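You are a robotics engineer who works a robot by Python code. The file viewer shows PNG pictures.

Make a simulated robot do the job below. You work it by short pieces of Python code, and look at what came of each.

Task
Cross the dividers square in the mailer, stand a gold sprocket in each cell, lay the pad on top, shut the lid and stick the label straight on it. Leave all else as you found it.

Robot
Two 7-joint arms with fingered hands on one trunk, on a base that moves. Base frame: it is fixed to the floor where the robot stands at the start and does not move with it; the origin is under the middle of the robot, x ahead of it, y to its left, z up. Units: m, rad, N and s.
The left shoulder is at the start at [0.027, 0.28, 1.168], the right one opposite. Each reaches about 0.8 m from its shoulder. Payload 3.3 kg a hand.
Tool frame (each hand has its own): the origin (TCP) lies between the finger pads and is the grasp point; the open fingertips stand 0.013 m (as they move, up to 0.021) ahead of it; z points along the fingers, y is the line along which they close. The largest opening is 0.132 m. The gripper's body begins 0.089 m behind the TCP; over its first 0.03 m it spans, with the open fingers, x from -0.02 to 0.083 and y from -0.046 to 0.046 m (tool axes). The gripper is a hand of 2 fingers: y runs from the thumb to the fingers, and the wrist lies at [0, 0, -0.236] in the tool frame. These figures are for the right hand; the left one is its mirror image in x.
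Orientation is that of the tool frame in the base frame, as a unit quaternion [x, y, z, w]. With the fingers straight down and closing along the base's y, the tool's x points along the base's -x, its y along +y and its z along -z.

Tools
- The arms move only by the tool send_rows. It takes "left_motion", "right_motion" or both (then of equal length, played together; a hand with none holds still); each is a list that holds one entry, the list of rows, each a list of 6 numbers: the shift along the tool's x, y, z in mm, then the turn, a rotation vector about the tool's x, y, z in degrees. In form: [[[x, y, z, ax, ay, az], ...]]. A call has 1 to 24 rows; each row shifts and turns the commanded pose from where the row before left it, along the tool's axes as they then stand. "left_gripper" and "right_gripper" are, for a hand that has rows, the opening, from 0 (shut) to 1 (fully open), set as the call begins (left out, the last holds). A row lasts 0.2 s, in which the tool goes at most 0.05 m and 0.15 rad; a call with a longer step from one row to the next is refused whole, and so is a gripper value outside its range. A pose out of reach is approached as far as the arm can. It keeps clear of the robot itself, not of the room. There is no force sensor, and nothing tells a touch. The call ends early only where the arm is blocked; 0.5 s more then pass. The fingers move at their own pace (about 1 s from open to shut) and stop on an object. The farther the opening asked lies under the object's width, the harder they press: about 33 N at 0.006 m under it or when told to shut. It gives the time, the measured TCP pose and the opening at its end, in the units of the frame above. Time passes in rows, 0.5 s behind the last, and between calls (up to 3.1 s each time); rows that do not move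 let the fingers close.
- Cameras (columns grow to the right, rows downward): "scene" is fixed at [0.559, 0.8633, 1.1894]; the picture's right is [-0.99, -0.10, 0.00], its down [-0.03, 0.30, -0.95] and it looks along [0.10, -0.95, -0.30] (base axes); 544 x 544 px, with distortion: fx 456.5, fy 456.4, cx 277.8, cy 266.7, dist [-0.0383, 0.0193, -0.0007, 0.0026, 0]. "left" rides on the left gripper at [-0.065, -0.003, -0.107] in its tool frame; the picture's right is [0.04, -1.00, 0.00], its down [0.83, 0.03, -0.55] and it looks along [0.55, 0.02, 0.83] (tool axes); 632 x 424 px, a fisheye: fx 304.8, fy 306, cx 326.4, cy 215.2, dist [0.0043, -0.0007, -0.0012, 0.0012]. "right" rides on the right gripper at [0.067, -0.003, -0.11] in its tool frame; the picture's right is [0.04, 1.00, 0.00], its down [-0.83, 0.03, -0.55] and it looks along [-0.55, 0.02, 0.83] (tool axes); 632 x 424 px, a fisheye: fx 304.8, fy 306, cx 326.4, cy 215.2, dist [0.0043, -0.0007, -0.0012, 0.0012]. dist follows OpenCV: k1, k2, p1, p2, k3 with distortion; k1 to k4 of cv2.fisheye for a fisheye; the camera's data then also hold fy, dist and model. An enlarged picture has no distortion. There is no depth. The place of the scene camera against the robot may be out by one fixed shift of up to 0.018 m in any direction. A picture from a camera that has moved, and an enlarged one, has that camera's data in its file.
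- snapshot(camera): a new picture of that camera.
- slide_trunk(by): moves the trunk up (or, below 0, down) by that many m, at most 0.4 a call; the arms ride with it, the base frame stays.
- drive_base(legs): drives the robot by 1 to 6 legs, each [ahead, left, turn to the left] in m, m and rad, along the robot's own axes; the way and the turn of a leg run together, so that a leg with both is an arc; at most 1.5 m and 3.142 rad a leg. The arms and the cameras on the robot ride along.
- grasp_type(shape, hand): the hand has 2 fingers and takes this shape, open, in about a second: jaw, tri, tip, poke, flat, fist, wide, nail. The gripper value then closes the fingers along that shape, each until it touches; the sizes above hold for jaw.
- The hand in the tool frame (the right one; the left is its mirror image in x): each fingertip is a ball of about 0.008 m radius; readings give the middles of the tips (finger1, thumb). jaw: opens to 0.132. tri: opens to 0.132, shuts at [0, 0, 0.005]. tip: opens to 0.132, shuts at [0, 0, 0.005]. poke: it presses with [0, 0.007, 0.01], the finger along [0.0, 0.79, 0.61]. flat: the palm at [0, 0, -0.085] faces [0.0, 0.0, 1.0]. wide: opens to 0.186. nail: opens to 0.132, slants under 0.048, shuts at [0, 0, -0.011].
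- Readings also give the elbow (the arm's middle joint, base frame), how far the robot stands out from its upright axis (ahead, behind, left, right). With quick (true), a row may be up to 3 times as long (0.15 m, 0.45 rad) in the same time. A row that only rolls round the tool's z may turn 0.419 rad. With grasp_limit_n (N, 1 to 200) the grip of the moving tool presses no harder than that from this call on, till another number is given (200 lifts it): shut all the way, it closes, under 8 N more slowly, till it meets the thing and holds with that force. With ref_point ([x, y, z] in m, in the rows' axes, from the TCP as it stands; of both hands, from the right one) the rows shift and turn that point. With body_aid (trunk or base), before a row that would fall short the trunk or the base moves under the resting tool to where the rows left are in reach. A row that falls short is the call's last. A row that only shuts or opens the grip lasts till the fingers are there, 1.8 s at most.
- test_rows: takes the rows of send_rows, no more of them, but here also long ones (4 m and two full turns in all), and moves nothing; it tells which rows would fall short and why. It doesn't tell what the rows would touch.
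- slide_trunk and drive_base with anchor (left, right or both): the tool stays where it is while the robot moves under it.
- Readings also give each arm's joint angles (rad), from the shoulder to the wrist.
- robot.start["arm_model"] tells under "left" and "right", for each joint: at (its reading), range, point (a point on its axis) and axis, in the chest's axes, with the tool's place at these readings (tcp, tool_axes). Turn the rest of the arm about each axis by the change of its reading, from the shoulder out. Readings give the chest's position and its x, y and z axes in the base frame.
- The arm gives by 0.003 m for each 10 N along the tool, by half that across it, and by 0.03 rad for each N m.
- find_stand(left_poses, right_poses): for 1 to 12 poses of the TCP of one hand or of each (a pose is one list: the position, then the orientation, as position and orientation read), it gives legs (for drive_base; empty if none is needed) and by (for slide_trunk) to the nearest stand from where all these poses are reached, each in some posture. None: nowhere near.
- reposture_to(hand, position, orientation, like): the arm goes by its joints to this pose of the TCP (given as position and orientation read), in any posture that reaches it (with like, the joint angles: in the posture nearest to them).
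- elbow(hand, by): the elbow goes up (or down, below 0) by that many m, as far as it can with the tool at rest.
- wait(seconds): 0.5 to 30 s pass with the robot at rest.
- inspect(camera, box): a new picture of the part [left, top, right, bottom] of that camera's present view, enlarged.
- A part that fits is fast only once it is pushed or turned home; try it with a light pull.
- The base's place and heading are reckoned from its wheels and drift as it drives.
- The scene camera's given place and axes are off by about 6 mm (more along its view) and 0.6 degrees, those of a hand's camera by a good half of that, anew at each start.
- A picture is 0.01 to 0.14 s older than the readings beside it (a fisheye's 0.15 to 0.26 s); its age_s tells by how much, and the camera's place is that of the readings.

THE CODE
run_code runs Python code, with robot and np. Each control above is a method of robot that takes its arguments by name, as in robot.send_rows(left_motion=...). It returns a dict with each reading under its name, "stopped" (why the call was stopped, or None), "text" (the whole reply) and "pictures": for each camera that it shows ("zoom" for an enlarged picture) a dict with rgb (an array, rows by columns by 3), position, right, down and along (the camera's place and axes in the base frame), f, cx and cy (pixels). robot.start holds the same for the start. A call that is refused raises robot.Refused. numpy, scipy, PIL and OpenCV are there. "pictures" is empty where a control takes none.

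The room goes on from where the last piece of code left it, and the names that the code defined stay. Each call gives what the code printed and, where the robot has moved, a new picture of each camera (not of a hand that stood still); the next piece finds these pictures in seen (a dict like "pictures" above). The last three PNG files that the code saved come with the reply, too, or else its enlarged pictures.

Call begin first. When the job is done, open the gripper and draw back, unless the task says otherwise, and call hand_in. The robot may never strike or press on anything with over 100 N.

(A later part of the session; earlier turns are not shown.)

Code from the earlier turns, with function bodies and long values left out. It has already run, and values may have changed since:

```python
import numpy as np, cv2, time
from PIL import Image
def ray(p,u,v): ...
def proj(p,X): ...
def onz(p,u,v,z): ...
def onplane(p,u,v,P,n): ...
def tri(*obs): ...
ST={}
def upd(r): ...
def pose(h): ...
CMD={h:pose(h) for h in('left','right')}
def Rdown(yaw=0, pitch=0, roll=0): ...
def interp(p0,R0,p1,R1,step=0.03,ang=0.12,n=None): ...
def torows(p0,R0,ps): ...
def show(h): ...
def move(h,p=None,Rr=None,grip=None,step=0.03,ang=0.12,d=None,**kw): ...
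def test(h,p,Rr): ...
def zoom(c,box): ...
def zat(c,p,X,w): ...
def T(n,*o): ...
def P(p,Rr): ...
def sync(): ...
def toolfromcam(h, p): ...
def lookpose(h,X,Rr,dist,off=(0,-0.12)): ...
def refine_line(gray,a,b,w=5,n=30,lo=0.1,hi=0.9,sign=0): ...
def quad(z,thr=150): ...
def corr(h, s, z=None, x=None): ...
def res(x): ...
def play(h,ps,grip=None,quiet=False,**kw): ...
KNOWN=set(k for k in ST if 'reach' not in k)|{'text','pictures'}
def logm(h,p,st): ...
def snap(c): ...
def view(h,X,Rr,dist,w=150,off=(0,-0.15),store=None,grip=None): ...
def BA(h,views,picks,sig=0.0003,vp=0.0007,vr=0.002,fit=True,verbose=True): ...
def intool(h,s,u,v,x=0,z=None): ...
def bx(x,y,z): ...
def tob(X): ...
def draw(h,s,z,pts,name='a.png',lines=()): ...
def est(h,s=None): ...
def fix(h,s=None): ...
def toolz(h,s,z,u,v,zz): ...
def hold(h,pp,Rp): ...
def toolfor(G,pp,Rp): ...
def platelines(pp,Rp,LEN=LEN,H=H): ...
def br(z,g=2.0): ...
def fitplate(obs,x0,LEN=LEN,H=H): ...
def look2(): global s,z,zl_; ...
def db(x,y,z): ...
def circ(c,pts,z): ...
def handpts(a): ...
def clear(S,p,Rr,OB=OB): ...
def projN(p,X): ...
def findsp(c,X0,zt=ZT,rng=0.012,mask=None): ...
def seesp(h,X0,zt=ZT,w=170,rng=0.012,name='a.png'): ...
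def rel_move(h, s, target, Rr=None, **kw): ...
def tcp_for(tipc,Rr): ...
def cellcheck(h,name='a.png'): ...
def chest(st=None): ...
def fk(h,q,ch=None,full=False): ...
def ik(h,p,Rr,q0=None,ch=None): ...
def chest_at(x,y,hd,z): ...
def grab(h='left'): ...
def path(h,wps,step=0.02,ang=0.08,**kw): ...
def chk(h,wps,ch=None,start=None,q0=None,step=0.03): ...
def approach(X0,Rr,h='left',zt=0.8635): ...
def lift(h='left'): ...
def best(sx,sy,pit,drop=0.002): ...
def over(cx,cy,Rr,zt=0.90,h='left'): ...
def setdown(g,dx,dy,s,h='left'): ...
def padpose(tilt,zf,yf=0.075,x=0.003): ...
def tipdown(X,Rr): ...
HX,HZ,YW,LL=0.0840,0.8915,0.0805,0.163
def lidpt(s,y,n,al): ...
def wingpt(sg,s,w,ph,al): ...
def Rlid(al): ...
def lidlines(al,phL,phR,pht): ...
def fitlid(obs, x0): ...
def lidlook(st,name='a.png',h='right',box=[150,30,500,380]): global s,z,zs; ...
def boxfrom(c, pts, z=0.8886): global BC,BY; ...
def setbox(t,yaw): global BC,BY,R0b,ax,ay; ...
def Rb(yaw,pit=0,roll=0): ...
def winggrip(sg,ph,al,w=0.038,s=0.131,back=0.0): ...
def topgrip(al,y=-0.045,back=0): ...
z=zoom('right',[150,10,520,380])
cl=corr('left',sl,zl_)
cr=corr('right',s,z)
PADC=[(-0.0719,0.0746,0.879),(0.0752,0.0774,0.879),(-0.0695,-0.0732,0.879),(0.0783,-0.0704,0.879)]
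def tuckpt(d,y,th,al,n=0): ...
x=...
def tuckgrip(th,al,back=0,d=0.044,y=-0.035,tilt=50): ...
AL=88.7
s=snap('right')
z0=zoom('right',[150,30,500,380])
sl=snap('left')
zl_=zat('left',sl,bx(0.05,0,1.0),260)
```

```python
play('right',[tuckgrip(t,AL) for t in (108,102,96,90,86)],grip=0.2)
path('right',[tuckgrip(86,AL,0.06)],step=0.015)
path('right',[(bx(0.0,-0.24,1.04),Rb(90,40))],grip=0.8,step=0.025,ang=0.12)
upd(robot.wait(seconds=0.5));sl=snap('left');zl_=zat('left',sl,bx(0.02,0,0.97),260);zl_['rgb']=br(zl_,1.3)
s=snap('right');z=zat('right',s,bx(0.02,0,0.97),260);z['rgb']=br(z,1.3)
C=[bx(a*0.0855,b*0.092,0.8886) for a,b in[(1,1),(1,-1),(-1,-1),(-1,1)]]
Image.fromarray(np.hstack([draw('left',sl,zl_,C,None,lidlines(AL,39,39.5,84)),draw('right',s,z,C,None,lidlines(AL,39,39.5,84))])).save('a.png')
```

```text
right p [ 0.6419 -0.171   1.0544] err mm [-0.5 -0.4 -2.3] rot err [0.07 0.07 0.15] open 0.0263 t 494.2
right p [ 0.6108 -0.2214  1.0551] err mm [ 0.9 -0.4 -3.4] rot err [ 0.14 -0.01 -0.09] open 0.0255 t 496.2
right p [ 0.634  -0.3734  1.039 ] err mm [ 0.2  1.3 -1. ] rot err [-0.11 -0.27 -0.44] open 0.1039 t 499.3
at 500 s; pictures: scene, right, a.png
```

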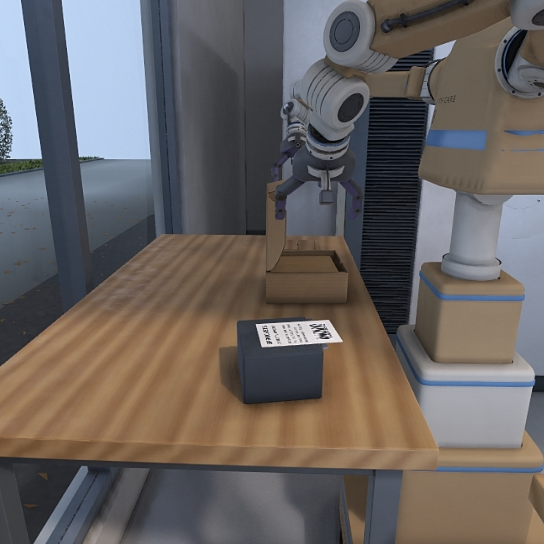

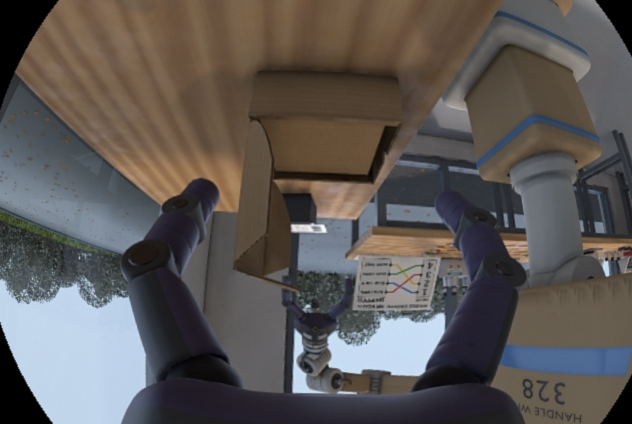

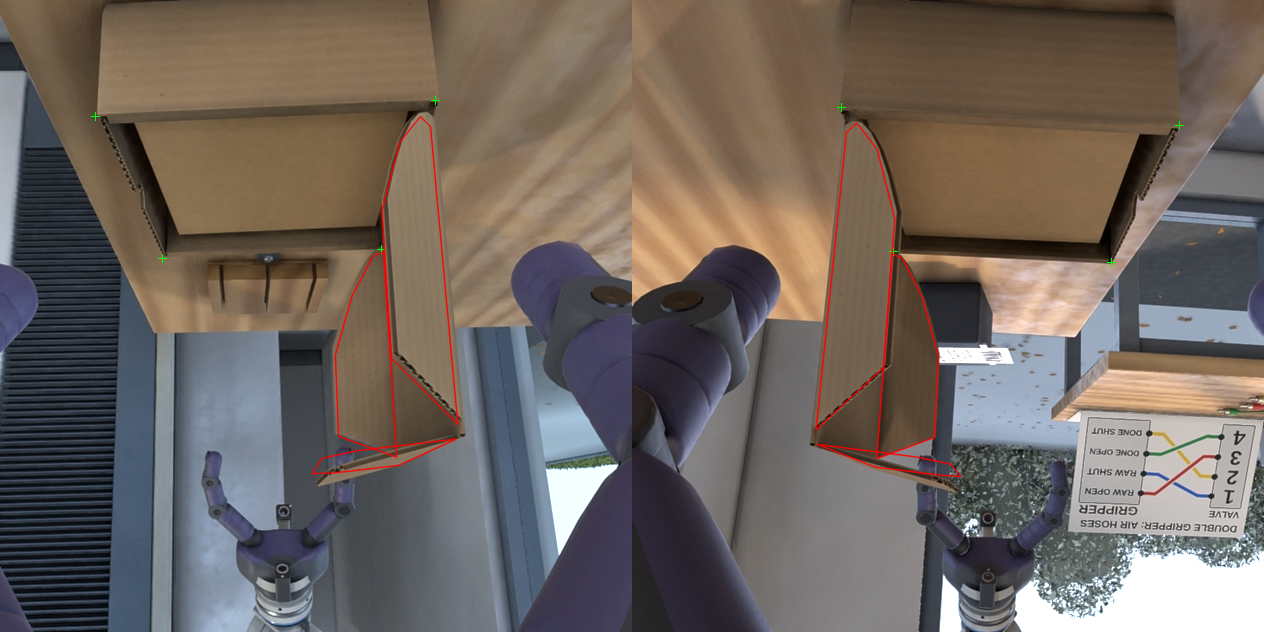

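```python
cl=corr('left',sl,zl_);cr=corr('right',s,z)
x=fitlid([(cl,lambda x:lidpt(0.163,0.0805,0,x[0]),(464,435)),(cr,lambda x:lidpt(0.163,-0.0805,0,x[0]),(181,444)),(cl,lambda x:wingpt(1,0.137,0.056,x[2],x[0]),(395,352)),(cr,lambda x:wingpt(-1,0.137,0.056,x[3],x[0]),(258,368)),(cl,lambda x:tuckpt(0.06,0.055,x[1],x[0]),(317,485)),(cr,lambda x:tuckpt(0.06,-0.055,x[1],x[0]),(324,492))],[90,76,40,40]);print(x)
AL=89.2
RW={1:lambda:Rb(180,0,70),-1:lambda:Rb(0,0,70)}
HN={1:'left',-1:'right'}
SC=0.115
def push(sg,ph,al,off=0.0,w=None,s_=None):
    if w is None: w=0.049-0.008*np.radians(min(ph,92)-40)
    s_=SC if s_ is None else s_
    p=np.radians(ph);o=0.008+off
    c=lidpt(s_,sg*(YW+w*np.cos(p)+o*np.sin(p)),w*np.sin(p)-o*np.cos(p),al);Rr=RW[sg]()
    return c-Rr.apply([0,0.006,0.0045]),Rr
def play2(psl,psr,gl=None,gr=None,**kw):
    n=max(len(psl),len(psr));psl=list(psl)+[psl[-1]]*(n-len(psl));psr=list(psr)+[psr[-1]]*(n-len(psr))
    for i in range(0,n,24):
        a=dict(left_motion=[torows(*CMD['left'],psl[i:i+24])],right_motion=[torows(*CMD['right'],psr[i:i+24])])
        if i==0 and gl is not None:a['left_gripper']=float(gl)
        if i==0 and gr is not None:a['right_gripper']=float(gr)
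        r=upd(robot.send_rows(**a,**kw));CMD['left']=psl[i:i+24][-1];CMD['right']=psr[i:i+24][-1]
        odd=[k for k in r if k not in KNOWN]
        if odd: print('NOTE',{k:r[k] for k in odd})
        if r.get('stopped') or any('reach' in k for k in odd):
            show('left');show('right');sync();return False
    show('left');show('right');return True
for sg in(1,-1):
    pre=(bx(0.06,sg*0.22,1.01),RW[sg]())
    print(chk(HN[sg],[pre,push(sg,40,AL,0.015),push(sg,92,AL),push(sg,92,60),push(sg,92,30)]))
path('left',[(bx(0.06,0.22,1.01),RW[1]())],grip=0.0,step=0.03,ang=0.12,grasp_limit_n=30)
path('right',[(bx(0.06,-0.22,1.01),RW[-1]())],grip=0.0,step=0.03,ang=0.12,grasp_limit_n=30)
```

```text
res [-2.9  0.7  1.6 -0.4  0.2  1.2  0.1 -0.5  2.1 -0.6 -2.5 -1. ]
[88.1041 71.8594 35.3469 41.0435]
([(np.float64(0.0), 1.81, 1.28), (np.float64(0.0), 1.33, 1.33), (np.float64(0.0), 1.52, 1.52), (np.float64(0.0), 1.66, 1.66), (np.float64(0.0), 1.64, 1.58)], array([ 0.8337,  0.8428, -1.5533,  1.5773, -0.2686,  0.5399,  0.6753]))
([(np.float64(0.0), 1.57, 0.7), (np.float64(0.0), 0.84, 0.84), (np.float64(0.0), 1.19, 1.19), (np.float64(0.0), 1.41, 1.41), (np.float64(0.0), 1.39, 1.33)], array([ 0.6948,  0.6527, -1.0716,  1.3296, -0.8789,  0.5603,  0.3308]))
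left p [0.6384 0.0886 1.012 ] err mm [ 2.7 -0.6  2. ] rot err [-0.34 -0.04  0.02] open 0.0483 t 503.1
right p [ 0.6928 -0.3474  1.009 ] err mm [ 2.  -0.1 -1. ] rot err [ 0.24  0.1  -0.13] open 0.0024 t 507.2
at 507 s; pictures: scene, right, left
```

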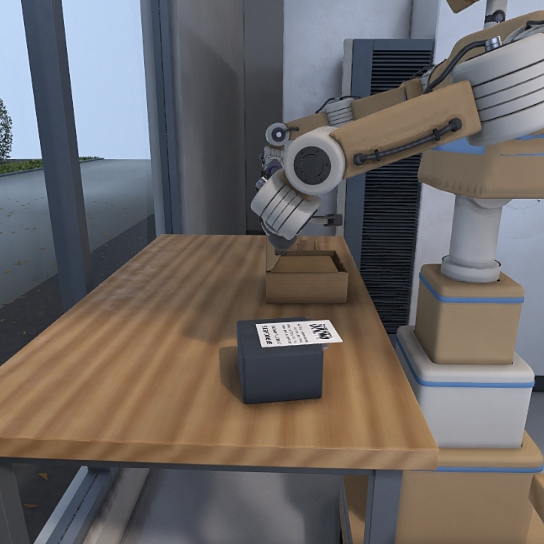

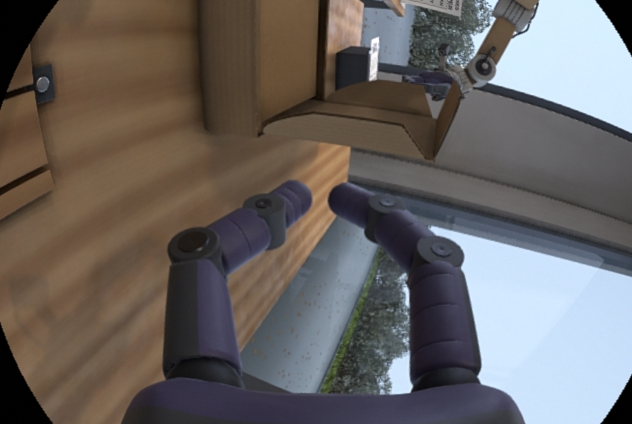

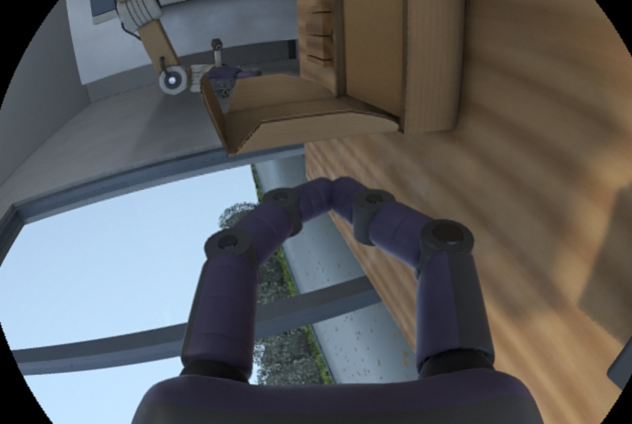

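```python
AL=88.8
fix('left');fix('right')
def seg(h,tgt,step=0.015): return interp(*CMD[h],*tgt,step)
play2(seg('left',(bx(0.075,0.15,1.01),RW[1]()))+[push(1,38,AL,0.012)]*2,seg('right',(bx(0.075,-0.15,1.01),RW[-1]()))+[push(-1,40,AL,0.012)]*2)
def both(st,name='a.png',box=[130,0,530,400],g=1.4):
    global s,z,sl,zl_,cl,cr
    upd(robot.wait(seconds=0.5));sl=snap('left');zl_=zoom('left',box);s=snap('right');z=zoom('right',box);zl_['rgb']=br(zl_,g);z['rgb']=br(z,g)
    cl=corr('left',sl,zl_);cr=corr('right',s,z)
    C=[bx(a*0.0855,b*0.092,0.8886) for a,b in[(1,1),(1,-1),(-1,-1),(-1,1)]]
    Ls=lidlines(*st) if st else []
    Image.fromarray(np.hstack([draw('left',sl,zl_,C,None,Ls),draw('right',s,z,C,None,Ls)])).save(name)
    for h,q in(('left',sl),('right',s)):
        t,Rt=est(h,q);print(h,'tip',tob(t+Rt.apply([0,0.006,0.0045])),ST[h+'_fingertips'])
both((AL,38,40,74))
```

```text
fix left [ 3.1 -0.4  1.7] [-0.26  0.    0.14]
fix right [ 0.9  0.  -1.1] [ 0.17  0.08 -0.14]
left p [0.6523 0.0074 1.001 ] err mm [-1.4 -1.3 -1.1] rot err [-0.34 -0.04  0.02] open 0.0 t 510.0
right p [ 0.6841 -0.2639  0.9998] err mm [-2.5  0.5 -2.2] rot err [-0.49 -0.29 -0.03] open 0.0 t 510.0
left tip [0.0665 0.1299 1.0039] [[-0.0003, 0.0044, 0.0048], [0.0001, -0.0065, 0.0034]]
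right tip [ 0.0641 -0.1307  1.0039] [[0.0002, 0.004, 0.0049], [0.0005, -0.0044, 0.0027]]
at 511 s; pictures: scene, right, left, a.png
```

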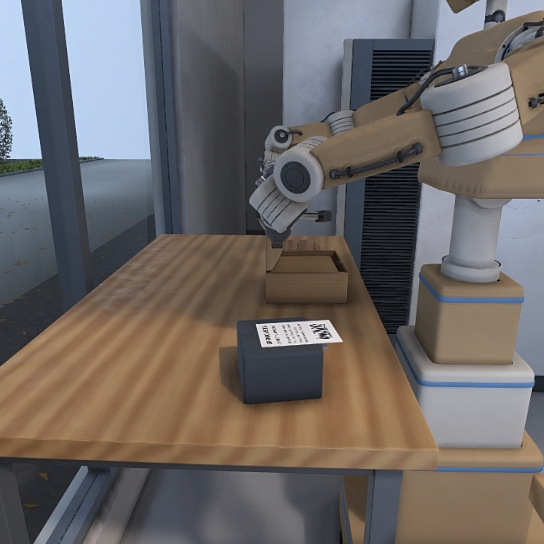

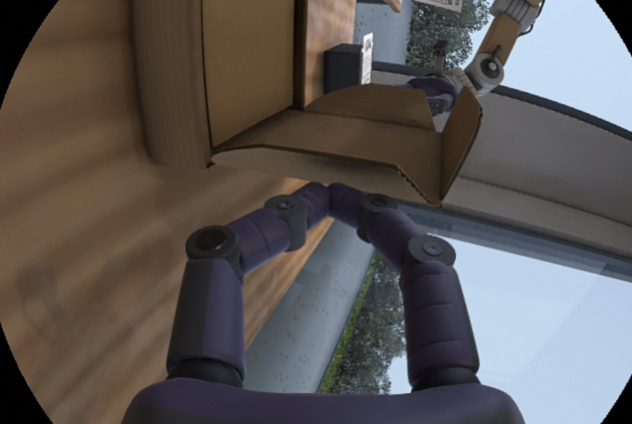

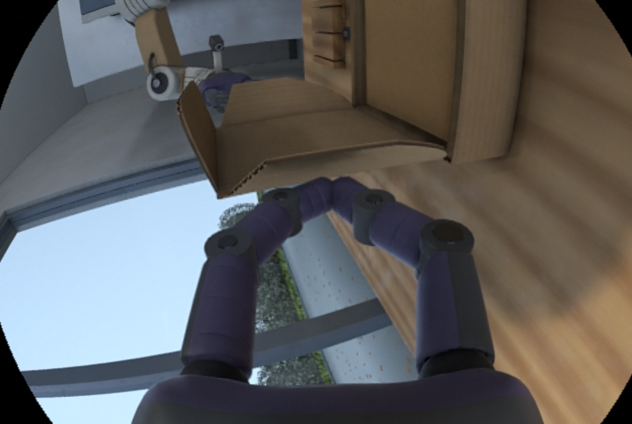

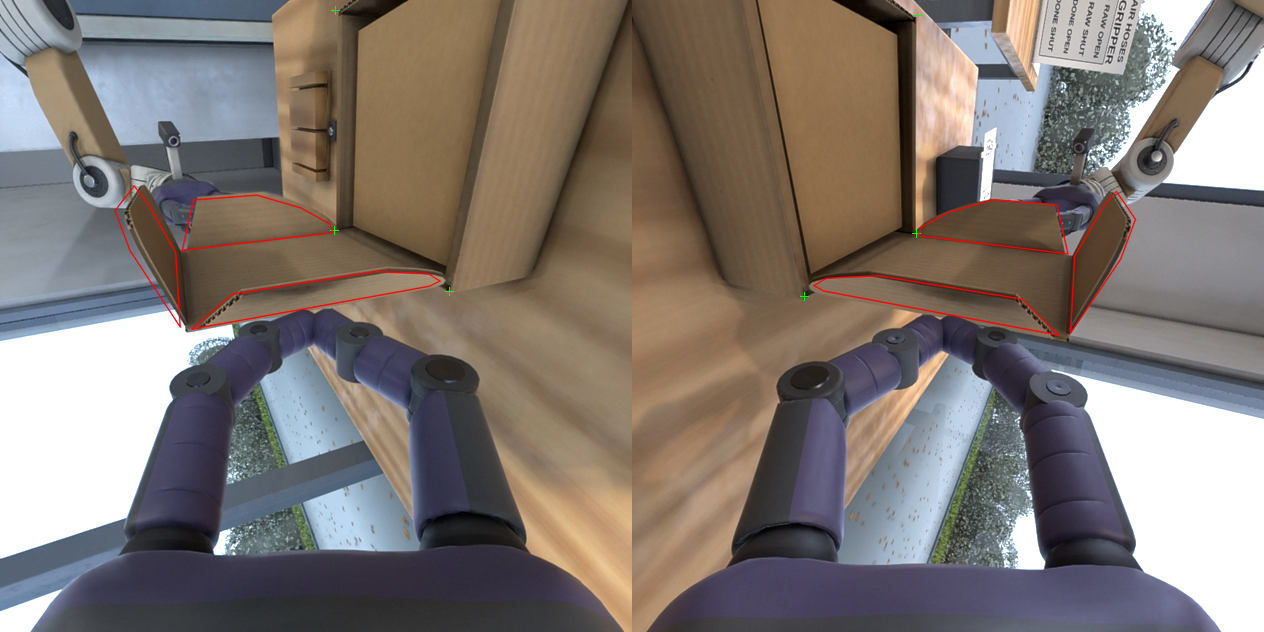

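```python
fix('left',sl);fix('right',s)
L=[push(1,38,AL,o) for o in(0.008,0.004,0)]+[push(1,p,AL) for p in np.linspace(42,70,9)]
Rr_=[push(-1,40,AL,o) for o in(0.008,0.004,0)]+[push(-1,p,AL) for p in np.linspace(43,70,9)]
play2(L,Rr_)
both((AL,70,70,75))
```

```text
fix left [-1.  -1.9 -2.3] [-0.2  -0.02  0.14]
fix right [-2.2 -0.  -2.2] [-0.45 -0.22 -0.01]
left p [ 0.6313 -0.0183  1.0034] err mm [-1.3  4.1  1.8] rot err [ 0.16 -0.02  0.05] open 0.0 t 513.3
right p [ 0.6601 -0.2395  1.0027] err mm [-0.   0.5  1.1] rot err [0.32 0.14 0.03] open 0.0 t 513.3
left tip [0.043  0.1068 1.0065] [[-0.0004, 0.0036, 0.0046], [0.0001, -0.0065, 0.0034]]
right tip [ 0.0432 -0.1026  1.0068] [[0.0002, 0.004, 0.0049], [0.0003, -0.0061, 0.0028]]
at 514 s; pictures: scene, right, left, a.png
```

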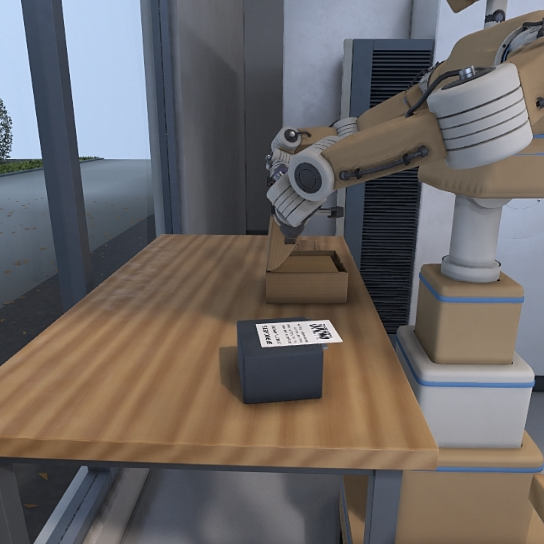

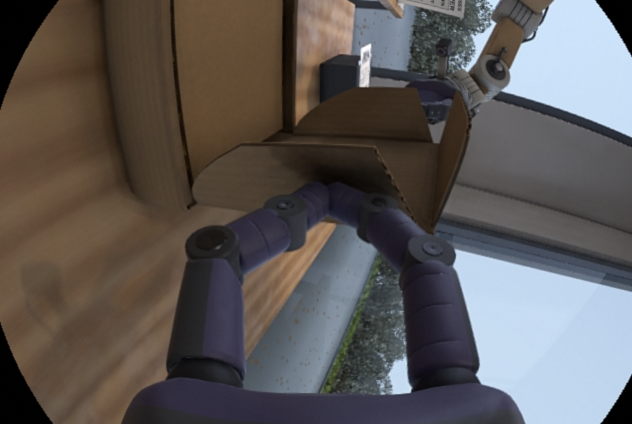

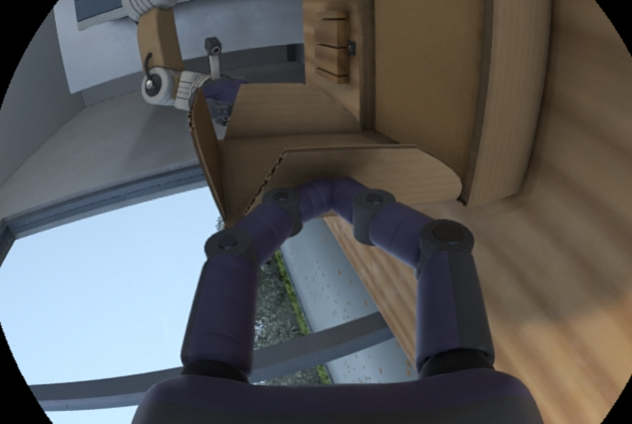

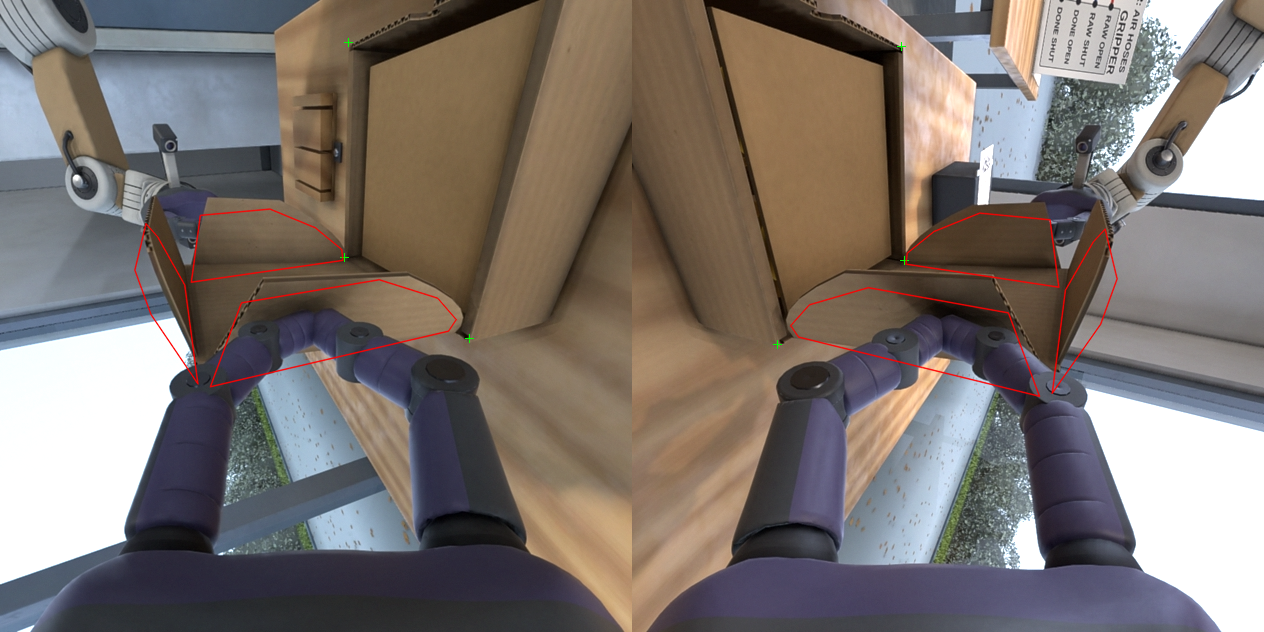

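```python
def fitall(oL,oR,x0):
    # oL/oR: dict name->uv for left/right cam; names: AL BL CL AR BR CR (wing corners), tL tR (lid top corners)
    F={'AL':lambda x:wingpt(1,0.073,0.056,x[1],x[0]),'BL':lambda x:wingpt(1,0.137,0.056,x[1],x[0]),'tL':lambda x:lidpt(0.163,0.0805,0,x[0]),
       'AR':lambda x:wingpt(-1,0.073,0.056,x[2],x[0]),'BR':lambda x:wingpt(-1,0.137,0.056,x[2],x[0]),'tR':lambda x:lidpt(0.163,-0.0805,0,x[0])}
    return fitlid([(cl,F[k],v) for k,v in oL.items()]+[(cr,F[k],v) for k,v in oR.items()],x0)
x=fitall(dict(BL=(263,277),AL=(408,273),BR=(208,198),AR=(283,201)),dict(BR=(361,276),AR=(213,271),BL=(414,203),AL=(342,205)),[83,62,62]);print(x)
for sg,h,q,ph in((1,'left',sl,x[1]),(-1,'right',s,x[2])):
    t,Rt=est(h,q);c=t+Rt.apply([0,0.004,0.0047]);o=wingpt(sg,0,0,ph,x[0])
    u=wingpt(sg,1,0,ph,x[0])-o;w=wingpt(sg,0,1,ph,x[0])-o;print(h,'s,w,off',(c-o)@u,(c-o)@w,abs((c-o)@np.cross(u,w)))
```

```text
res [-1.   0.2 -1.6  1.  -1.9 -2.4 -4.8 -1.3 -1.6 -0.7  0.8  0.7 -0.7 -1.2  0.8  0.1]
[81.2187 58.7951 65.1269]
left s,w,off 0.11806530039894077 0.034448669429954365 0.010446207823457851
right s,w,off 0.11842667481423927 0.03113608184568339 0.010503930100812678
at 514 s; pictures: none, as the robot has not moved
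```

```python
AL=81.5
fix('left',sl);fix('right',s)
def push(sg,ph,al,w,off=0.0,s_=0.118):
    p=np.radians(ph);o=0.010+off
    c=lidpt(s_,sg*(YW+w*np.cos(p)+o*np.sin(p)),w*np.sin(p)-o*np.cos(p),al);Rr=RW[sg]()
    return c-Rr.apply([0,0.004,0.0047]),Rr
L=[push(1,p,AL,0.0345-0.008*np.radians(p-59)) for p in np.linspace(63,96,10)]
Rr_=[push(-1,p,AL,0.0315-0.008*np.radians(p-65)) for p in np.linspace(68,96,10)]
play2(L,Rr_)
both((AL,96,96,75))
```

```text
fix left [-0.5  3.4  0.8] [0.22 0.01 0.07]
fix right [0.1 0.7 1.2] [ 0.24  0.15 -0.03]
left p [ 0.6296 -0.0397  1.0024] err mm [ 0.4 -0.2  0.8] rot err [-0.04 -0.24 -0.67] open 0.0 t 516.1
right p [ 0.6555 -0.2258  1.0028] err mm [ 0.8 -1.5  0.9] rot err [ 0.17  0.2  -0.07] open 0.0 t 516.1
left tip [0.0378 0.085  1.0063] [[-0.0001, 0.0033, 0.0044], [0.0001, -0.0065, 0.0034]]
right tip [ 0.0399 -0.0883  1.0063] [[0.0002, 0.004, 0.0049], [0.0003, -0.0061, 0.0028]]
at 517 s; pictures: scene, right, left, a.png
```

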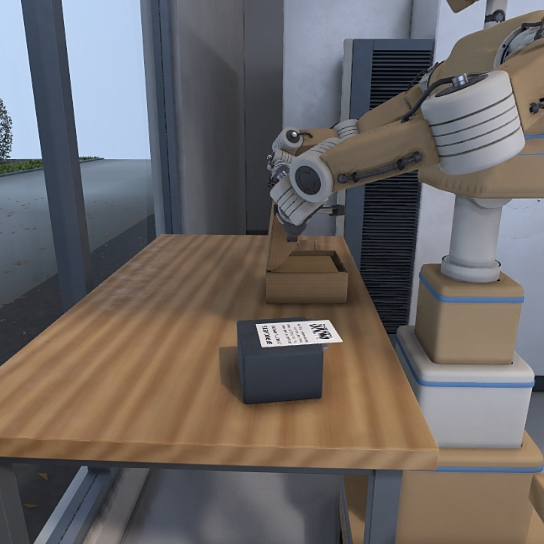

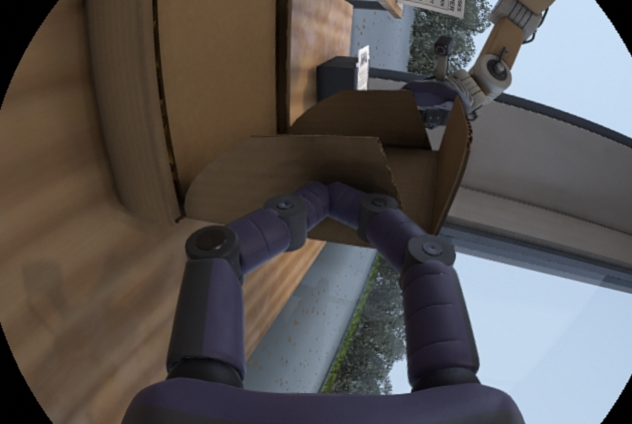

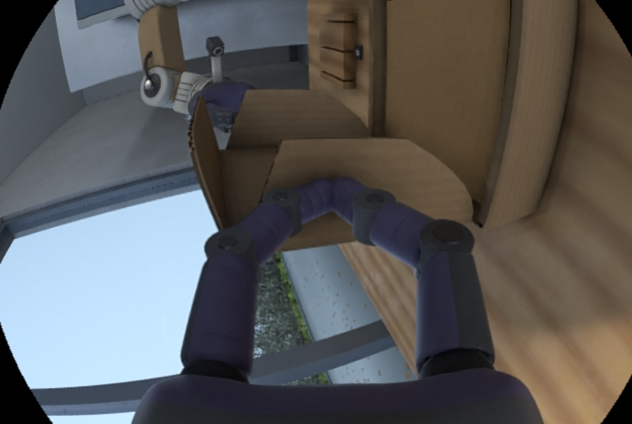

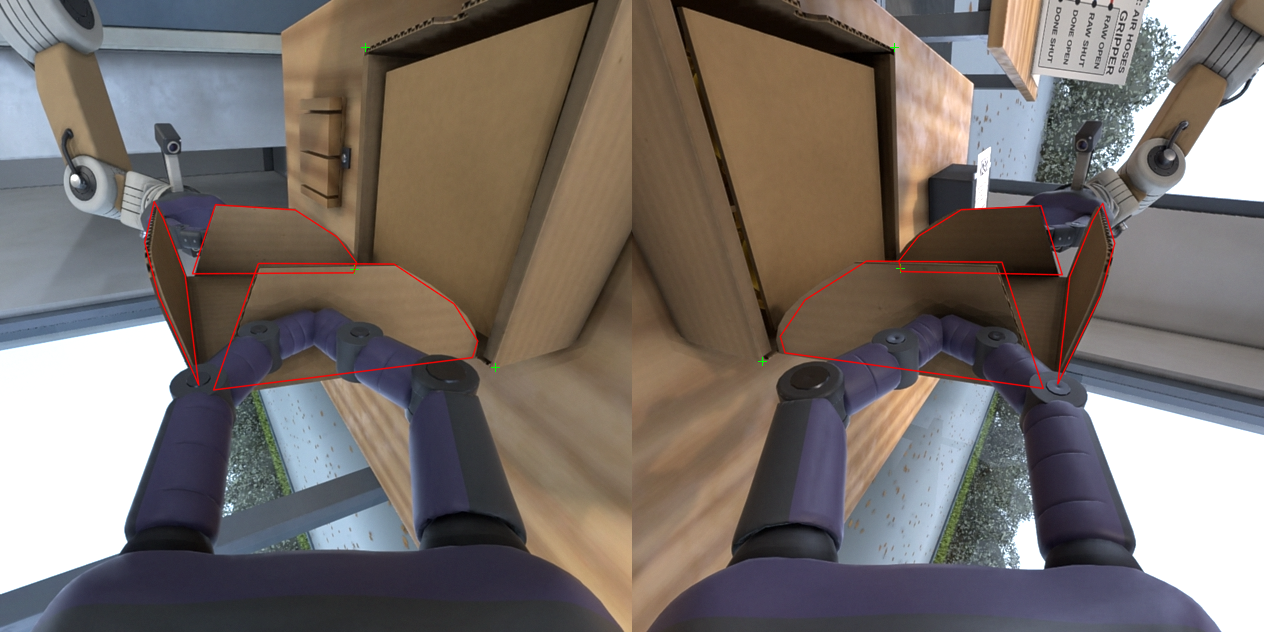

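```python
L=[push(1,p,AL,0.031) for p in(88,80,72,64,58)]+[push(1,58,AL,0.04,0.004),push(1,58,AL,0.046,0.006)]
Rr_=[push(-1,p,AL,0.029) for p in(88,80,72,64,58)]+[push(-1,58,AL,0.04,0.004),push(-1,58,AL,0.046,0.006)]
play2(L,Rr_)
both((AL,66,63,75))
```

```text
left p [ 0.6249 -0.0104  1.0018] err mm [-0.1 -1.7  0.3] rot err [-0.21 -0.21 -0.52] open 0.0 t 518.6
right p [ 0.6581 -0.2551  1.    ] err mm [ 2.   0.1 -1.5] rot err [ 0.17  0.2  -0.07] open 0.0 t 518.6
left tip [0.0378 0.1161 1.0062] [[-0.0001, 0.0033, 0.0044], [0.0001, -0.0065, 0.0034]]
right tip [ 0.0379 -0.1191  1.0047] [[0.0002, 0.004, 0.0049], [-0.0005, -0.0051, 0.0029]]
at 519 s; pictures: scene, right, left, a.png
```

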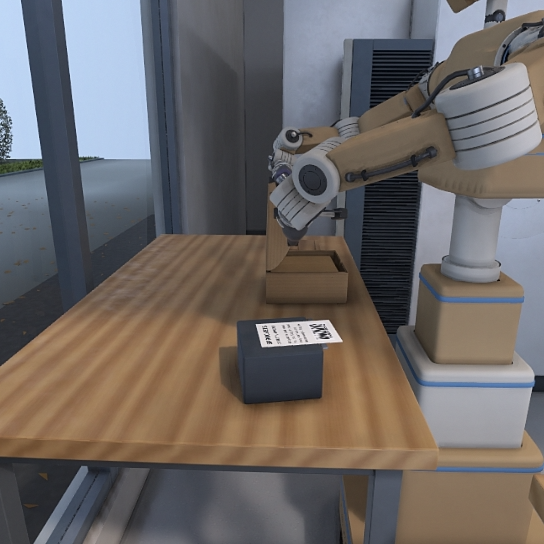

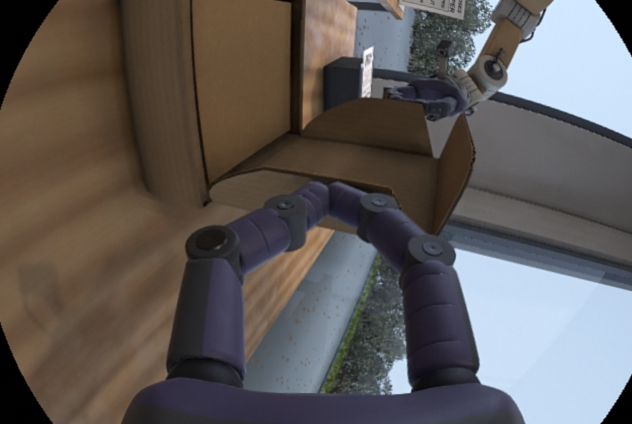

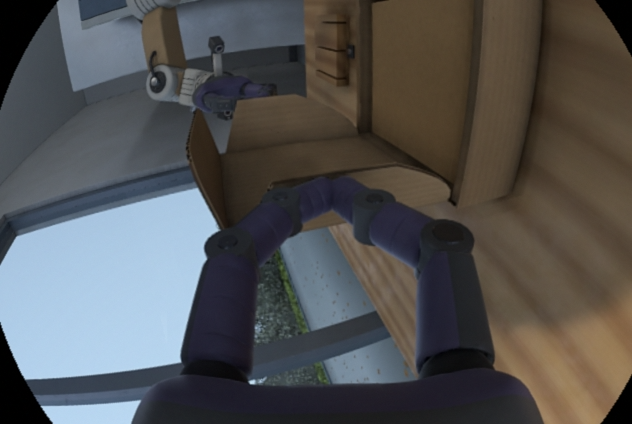

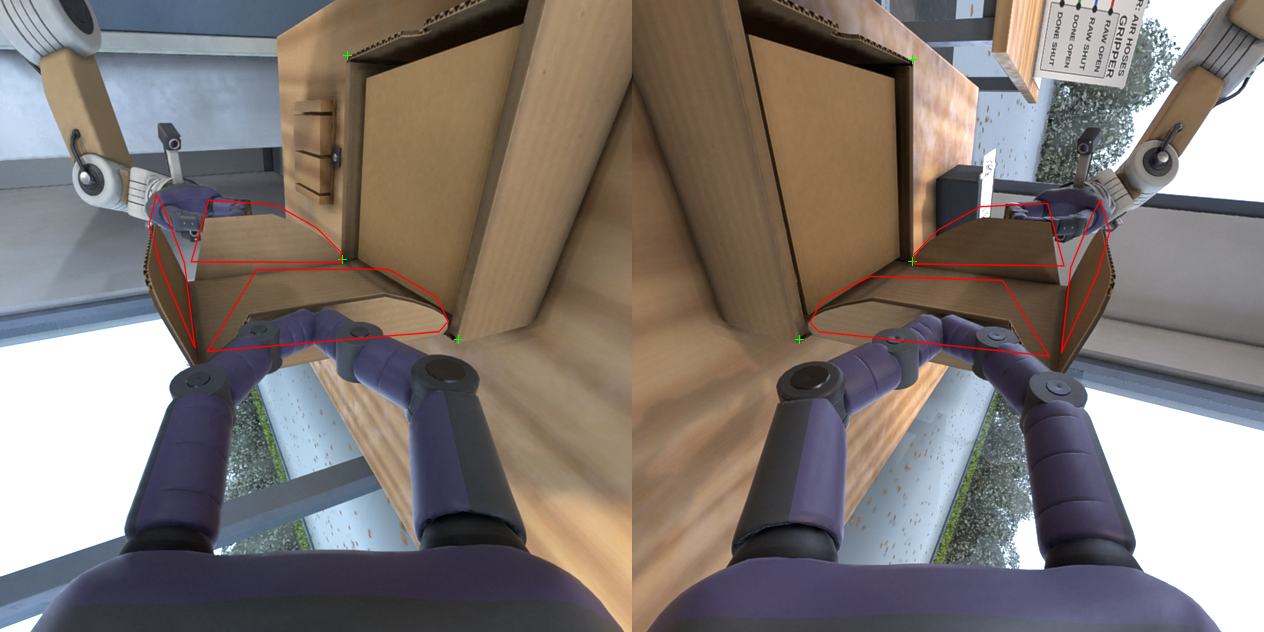

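```python
x=fitall(dict(BL=(247,317),AL=(385,296),BR=(205,215),AR=(275,214),tR=(190,281)),dict(BR=(380,317),AR=(243,298),BL=(418,219),AL=(343,219),tL=(434,284)),[88,60,60]);print(x)
def contact(x):
    out={}
    for sg,h,q,ph in((1,'left',sl,x[1]),(-1,'right',s,x[2])):
        t,Rt=est(h,q);c=t+Rt.apply([0,0.004,0.0047]);o=wingpt(sg,0,0,ph,x[0])
        u=wingpt(sg,1,0,ph,x[0])-o;w=wingpt(sg,0,1,ph,x[0])-o;out[sg]=np.array([(c-o)@u,(c-o)@w,abs((c-o)@np.cross(u,w))]);print(h,'s,w,off',out[sg])
    return out
K=contact(x)
```

```text
res [ 1.5 -0.8 -1.2  0.4 -0.5  1.  -3.3 -0.4 -2.3 -1.7 -1.4  0.5  1.7 -0.7  0.5  1.4  6.6 -1.3  1.  -1.1]
[87.1118 57.5781 59.1008]
left s,w,off [0.115  0.0542 0.0083]
right s,w,off [0.1135 0.0554 0.0124]
at 519 s; pictures: none, as the robot has not moved
```

```python
AL=87.0;fix('left',sl);fix('right',s)
def wv(p): return 0.049-0.008*np.radians(p-58)
S_c=0.116
def pp_(sg): return [push(sg,58,AL,0.055,0.004,S_c),push(sg,58,AL,0.049,0.004,S_c),push(sg,58,AL,0.049,0.0,S_c)]+[push(sg,p,AL,wv(p),0,S_c) for p in np.linspace(62,92,9)]
play2(pp_(1),pp_(-1))
both((AL,92,92,75))
```

```text
fix left [ 0.8 -1.8  0.6] [-0.22 -0.18 -0.39]
fix right [ 0.9 -1.  -0.9] [ 0.16  0.16 -0.11]
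left p [ 0.6252 -0.038   1.0031] err mm [-0.6  0.3  0.2] rot err [ 0.33 -0.12 -0.01] open 0.0 t 522.0
right p [ 0.6496 -0.2248  1.0059] err mm [0.1 1.5 3. ] rot err [-0.03 -0.1   0.13] open 0.0 t 522.0
left tip [0.0343 0.0887 1.006 ] [[-0.0001, 0.0033, 0.0044], [0.0001, -0.0065, 0.0034]]
right tip [ 0.0336 -0.0873  1.0095] [[0.0002, 0.004, 0.0049], [0.0002, -0.0046, 0.0026]]
at 522 s; pictures: scene, right, left, a.png
```

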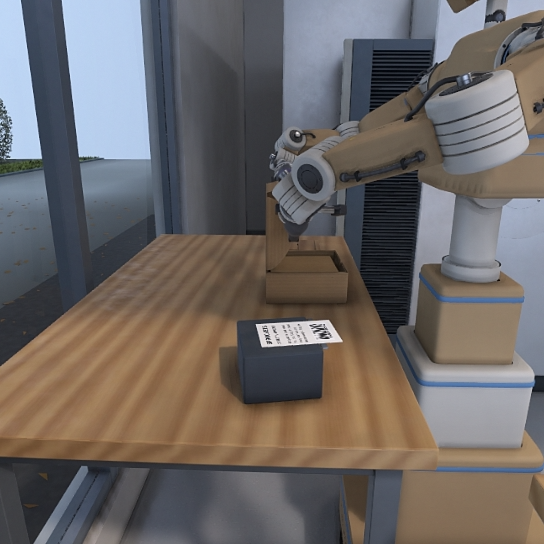

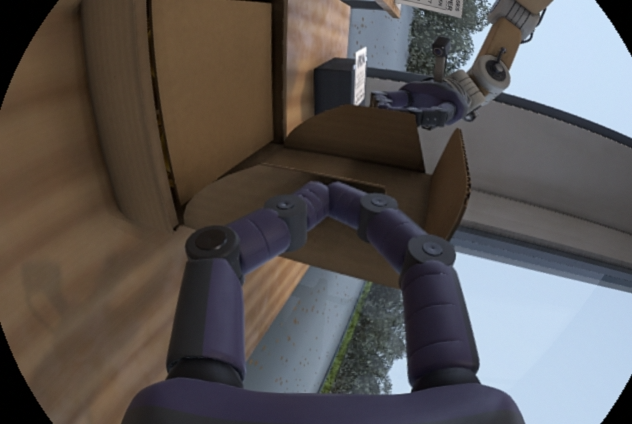

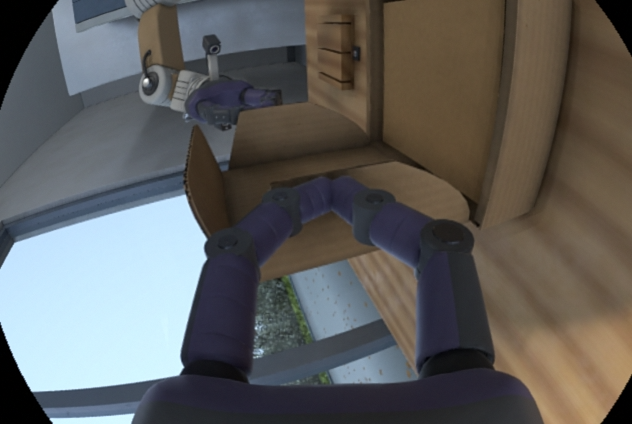

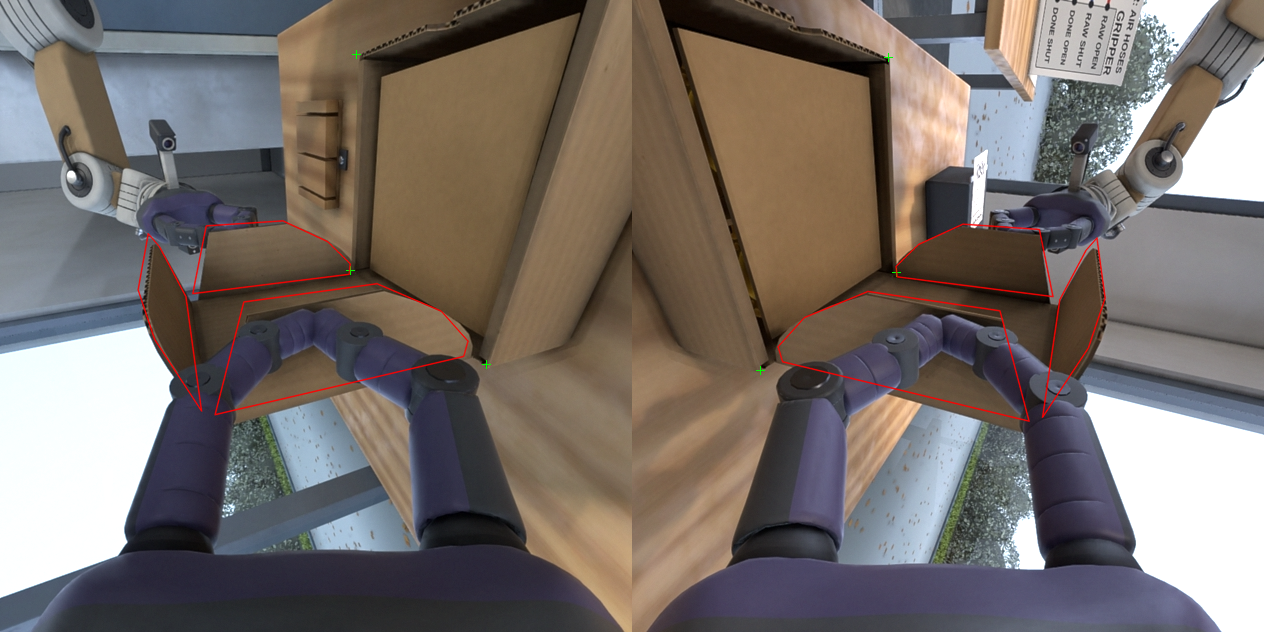

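```python
def pp_(sg): return [push(sg,p,AL,wv(p),0,S_c) for p in(84,76,68,60)]+[push(sg,56,AL,0.049,0.003,S_c),push(sg,56,88.5,0.046,0.003,S_c),push(sg,57,88.5,0.046,0.0,S_c)]+[push(sg,p,88.5,wv(p)-0.003,0,S_c) for p in np.linspace(61,92,9)]
play2(pp_(1),pp_(-1));AL=88.5
both((AL,92,92,75))
```

```text
left p [ 0.6314 -0.0383  1.0045] err mm [-0.3 -0.8  0.3] rot err [ 0.33 -0.05 -0.1 ] open 0.0 t 525.9
right p [ 0.6542 -0.224   1.005 ] err mm [-1.3  1.7  0.8] rot err [-0.03 -0.1   0.13] open 0.0 t 525.9
left tip [0.0408 0.0886 1.008 ] [[-0.0001, 0.0033, 0.0044], [0.0001, -0.0065, 0.0034]]
right tip [ 0.0393 -0.0867  1.0085] [[0.0002, 0.004, 0.0049], [0.0001, -0.0059, 0.0027]]
at 526 s; pictures: scene, right, left, a.png
```

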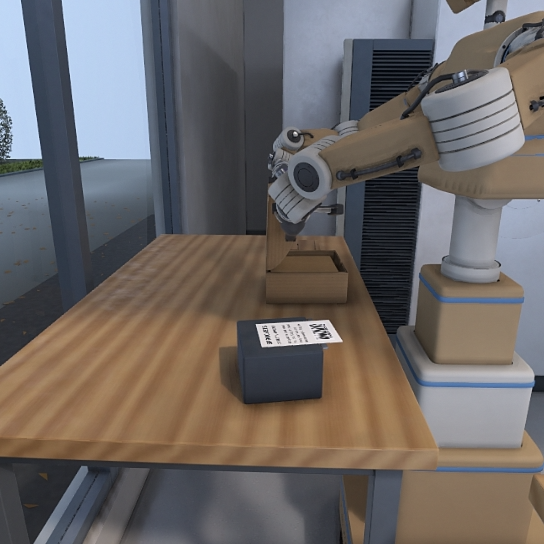

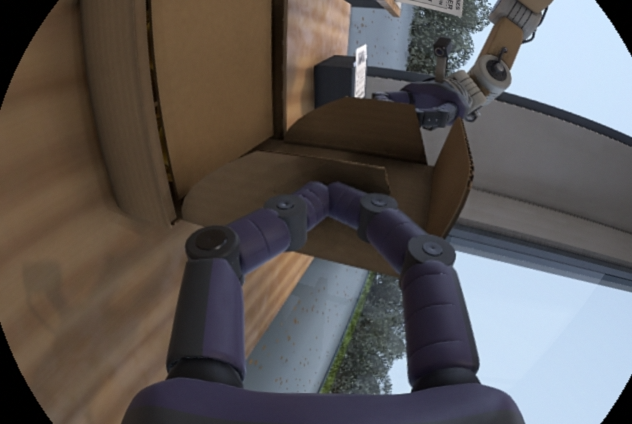

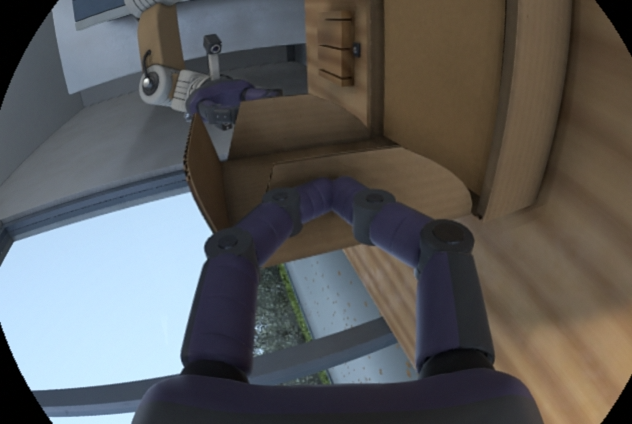

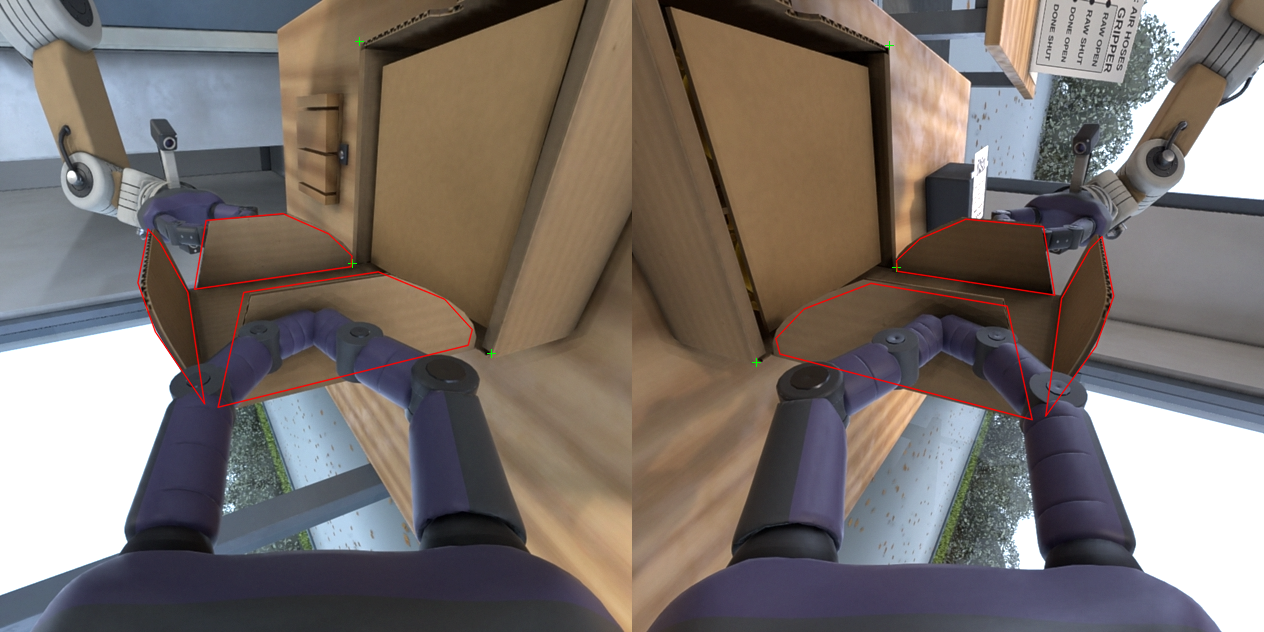

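```python
WC=wv(92)-0.003
def down(a0,a1,st=2.5,dl=0,dr=0):
    A=np.linspace(a0,a1,int(np.ceil(abs(a0-a1)/st))+1)[1:]
    return play2([push(1,92,a,WC,dl,S_c) for a in A],[push(-1,92,a,WC,dr,S_c) for a in A])
down(88.5,58);AL=58
both((AL,92,92,75),'b.png')
za=zat('left',sl,bx(0.055,0.083,0.893),110);zb=zat('right',s,bx(0.055,-0.083,0.893),110)
Image.fromarray(np.hstack([br(za,1.6),br(zb,1.6)])).save('a.png')
```

```text
left p [ 0.5801 -0.0436  0.9653] err mm [ 0.1  0.4 -0.4] rot err [ 0.33 -0.05 -0.1 ] open 0.0 t 530.2
right p [ 0.6056 -0.2303  0.967 ] err mm [1.8 1.9 1.3] rot err [-0.03 -0.1   0.13] open 0.0 t 530.2
left tip [-0.0117  0.0884  0.9689] [[-0.0001, 0.0033, 0.0044], [0.0001, -0.0065, 0.0034]]
right tip [-0.0113 -0.0875  0.9707] [[0.0002, 0.004, 0.0049], [-0.0003, -0.0052, 0.0025]]
at 531 s; pictures: scene, right, left, b.png, a.png
```

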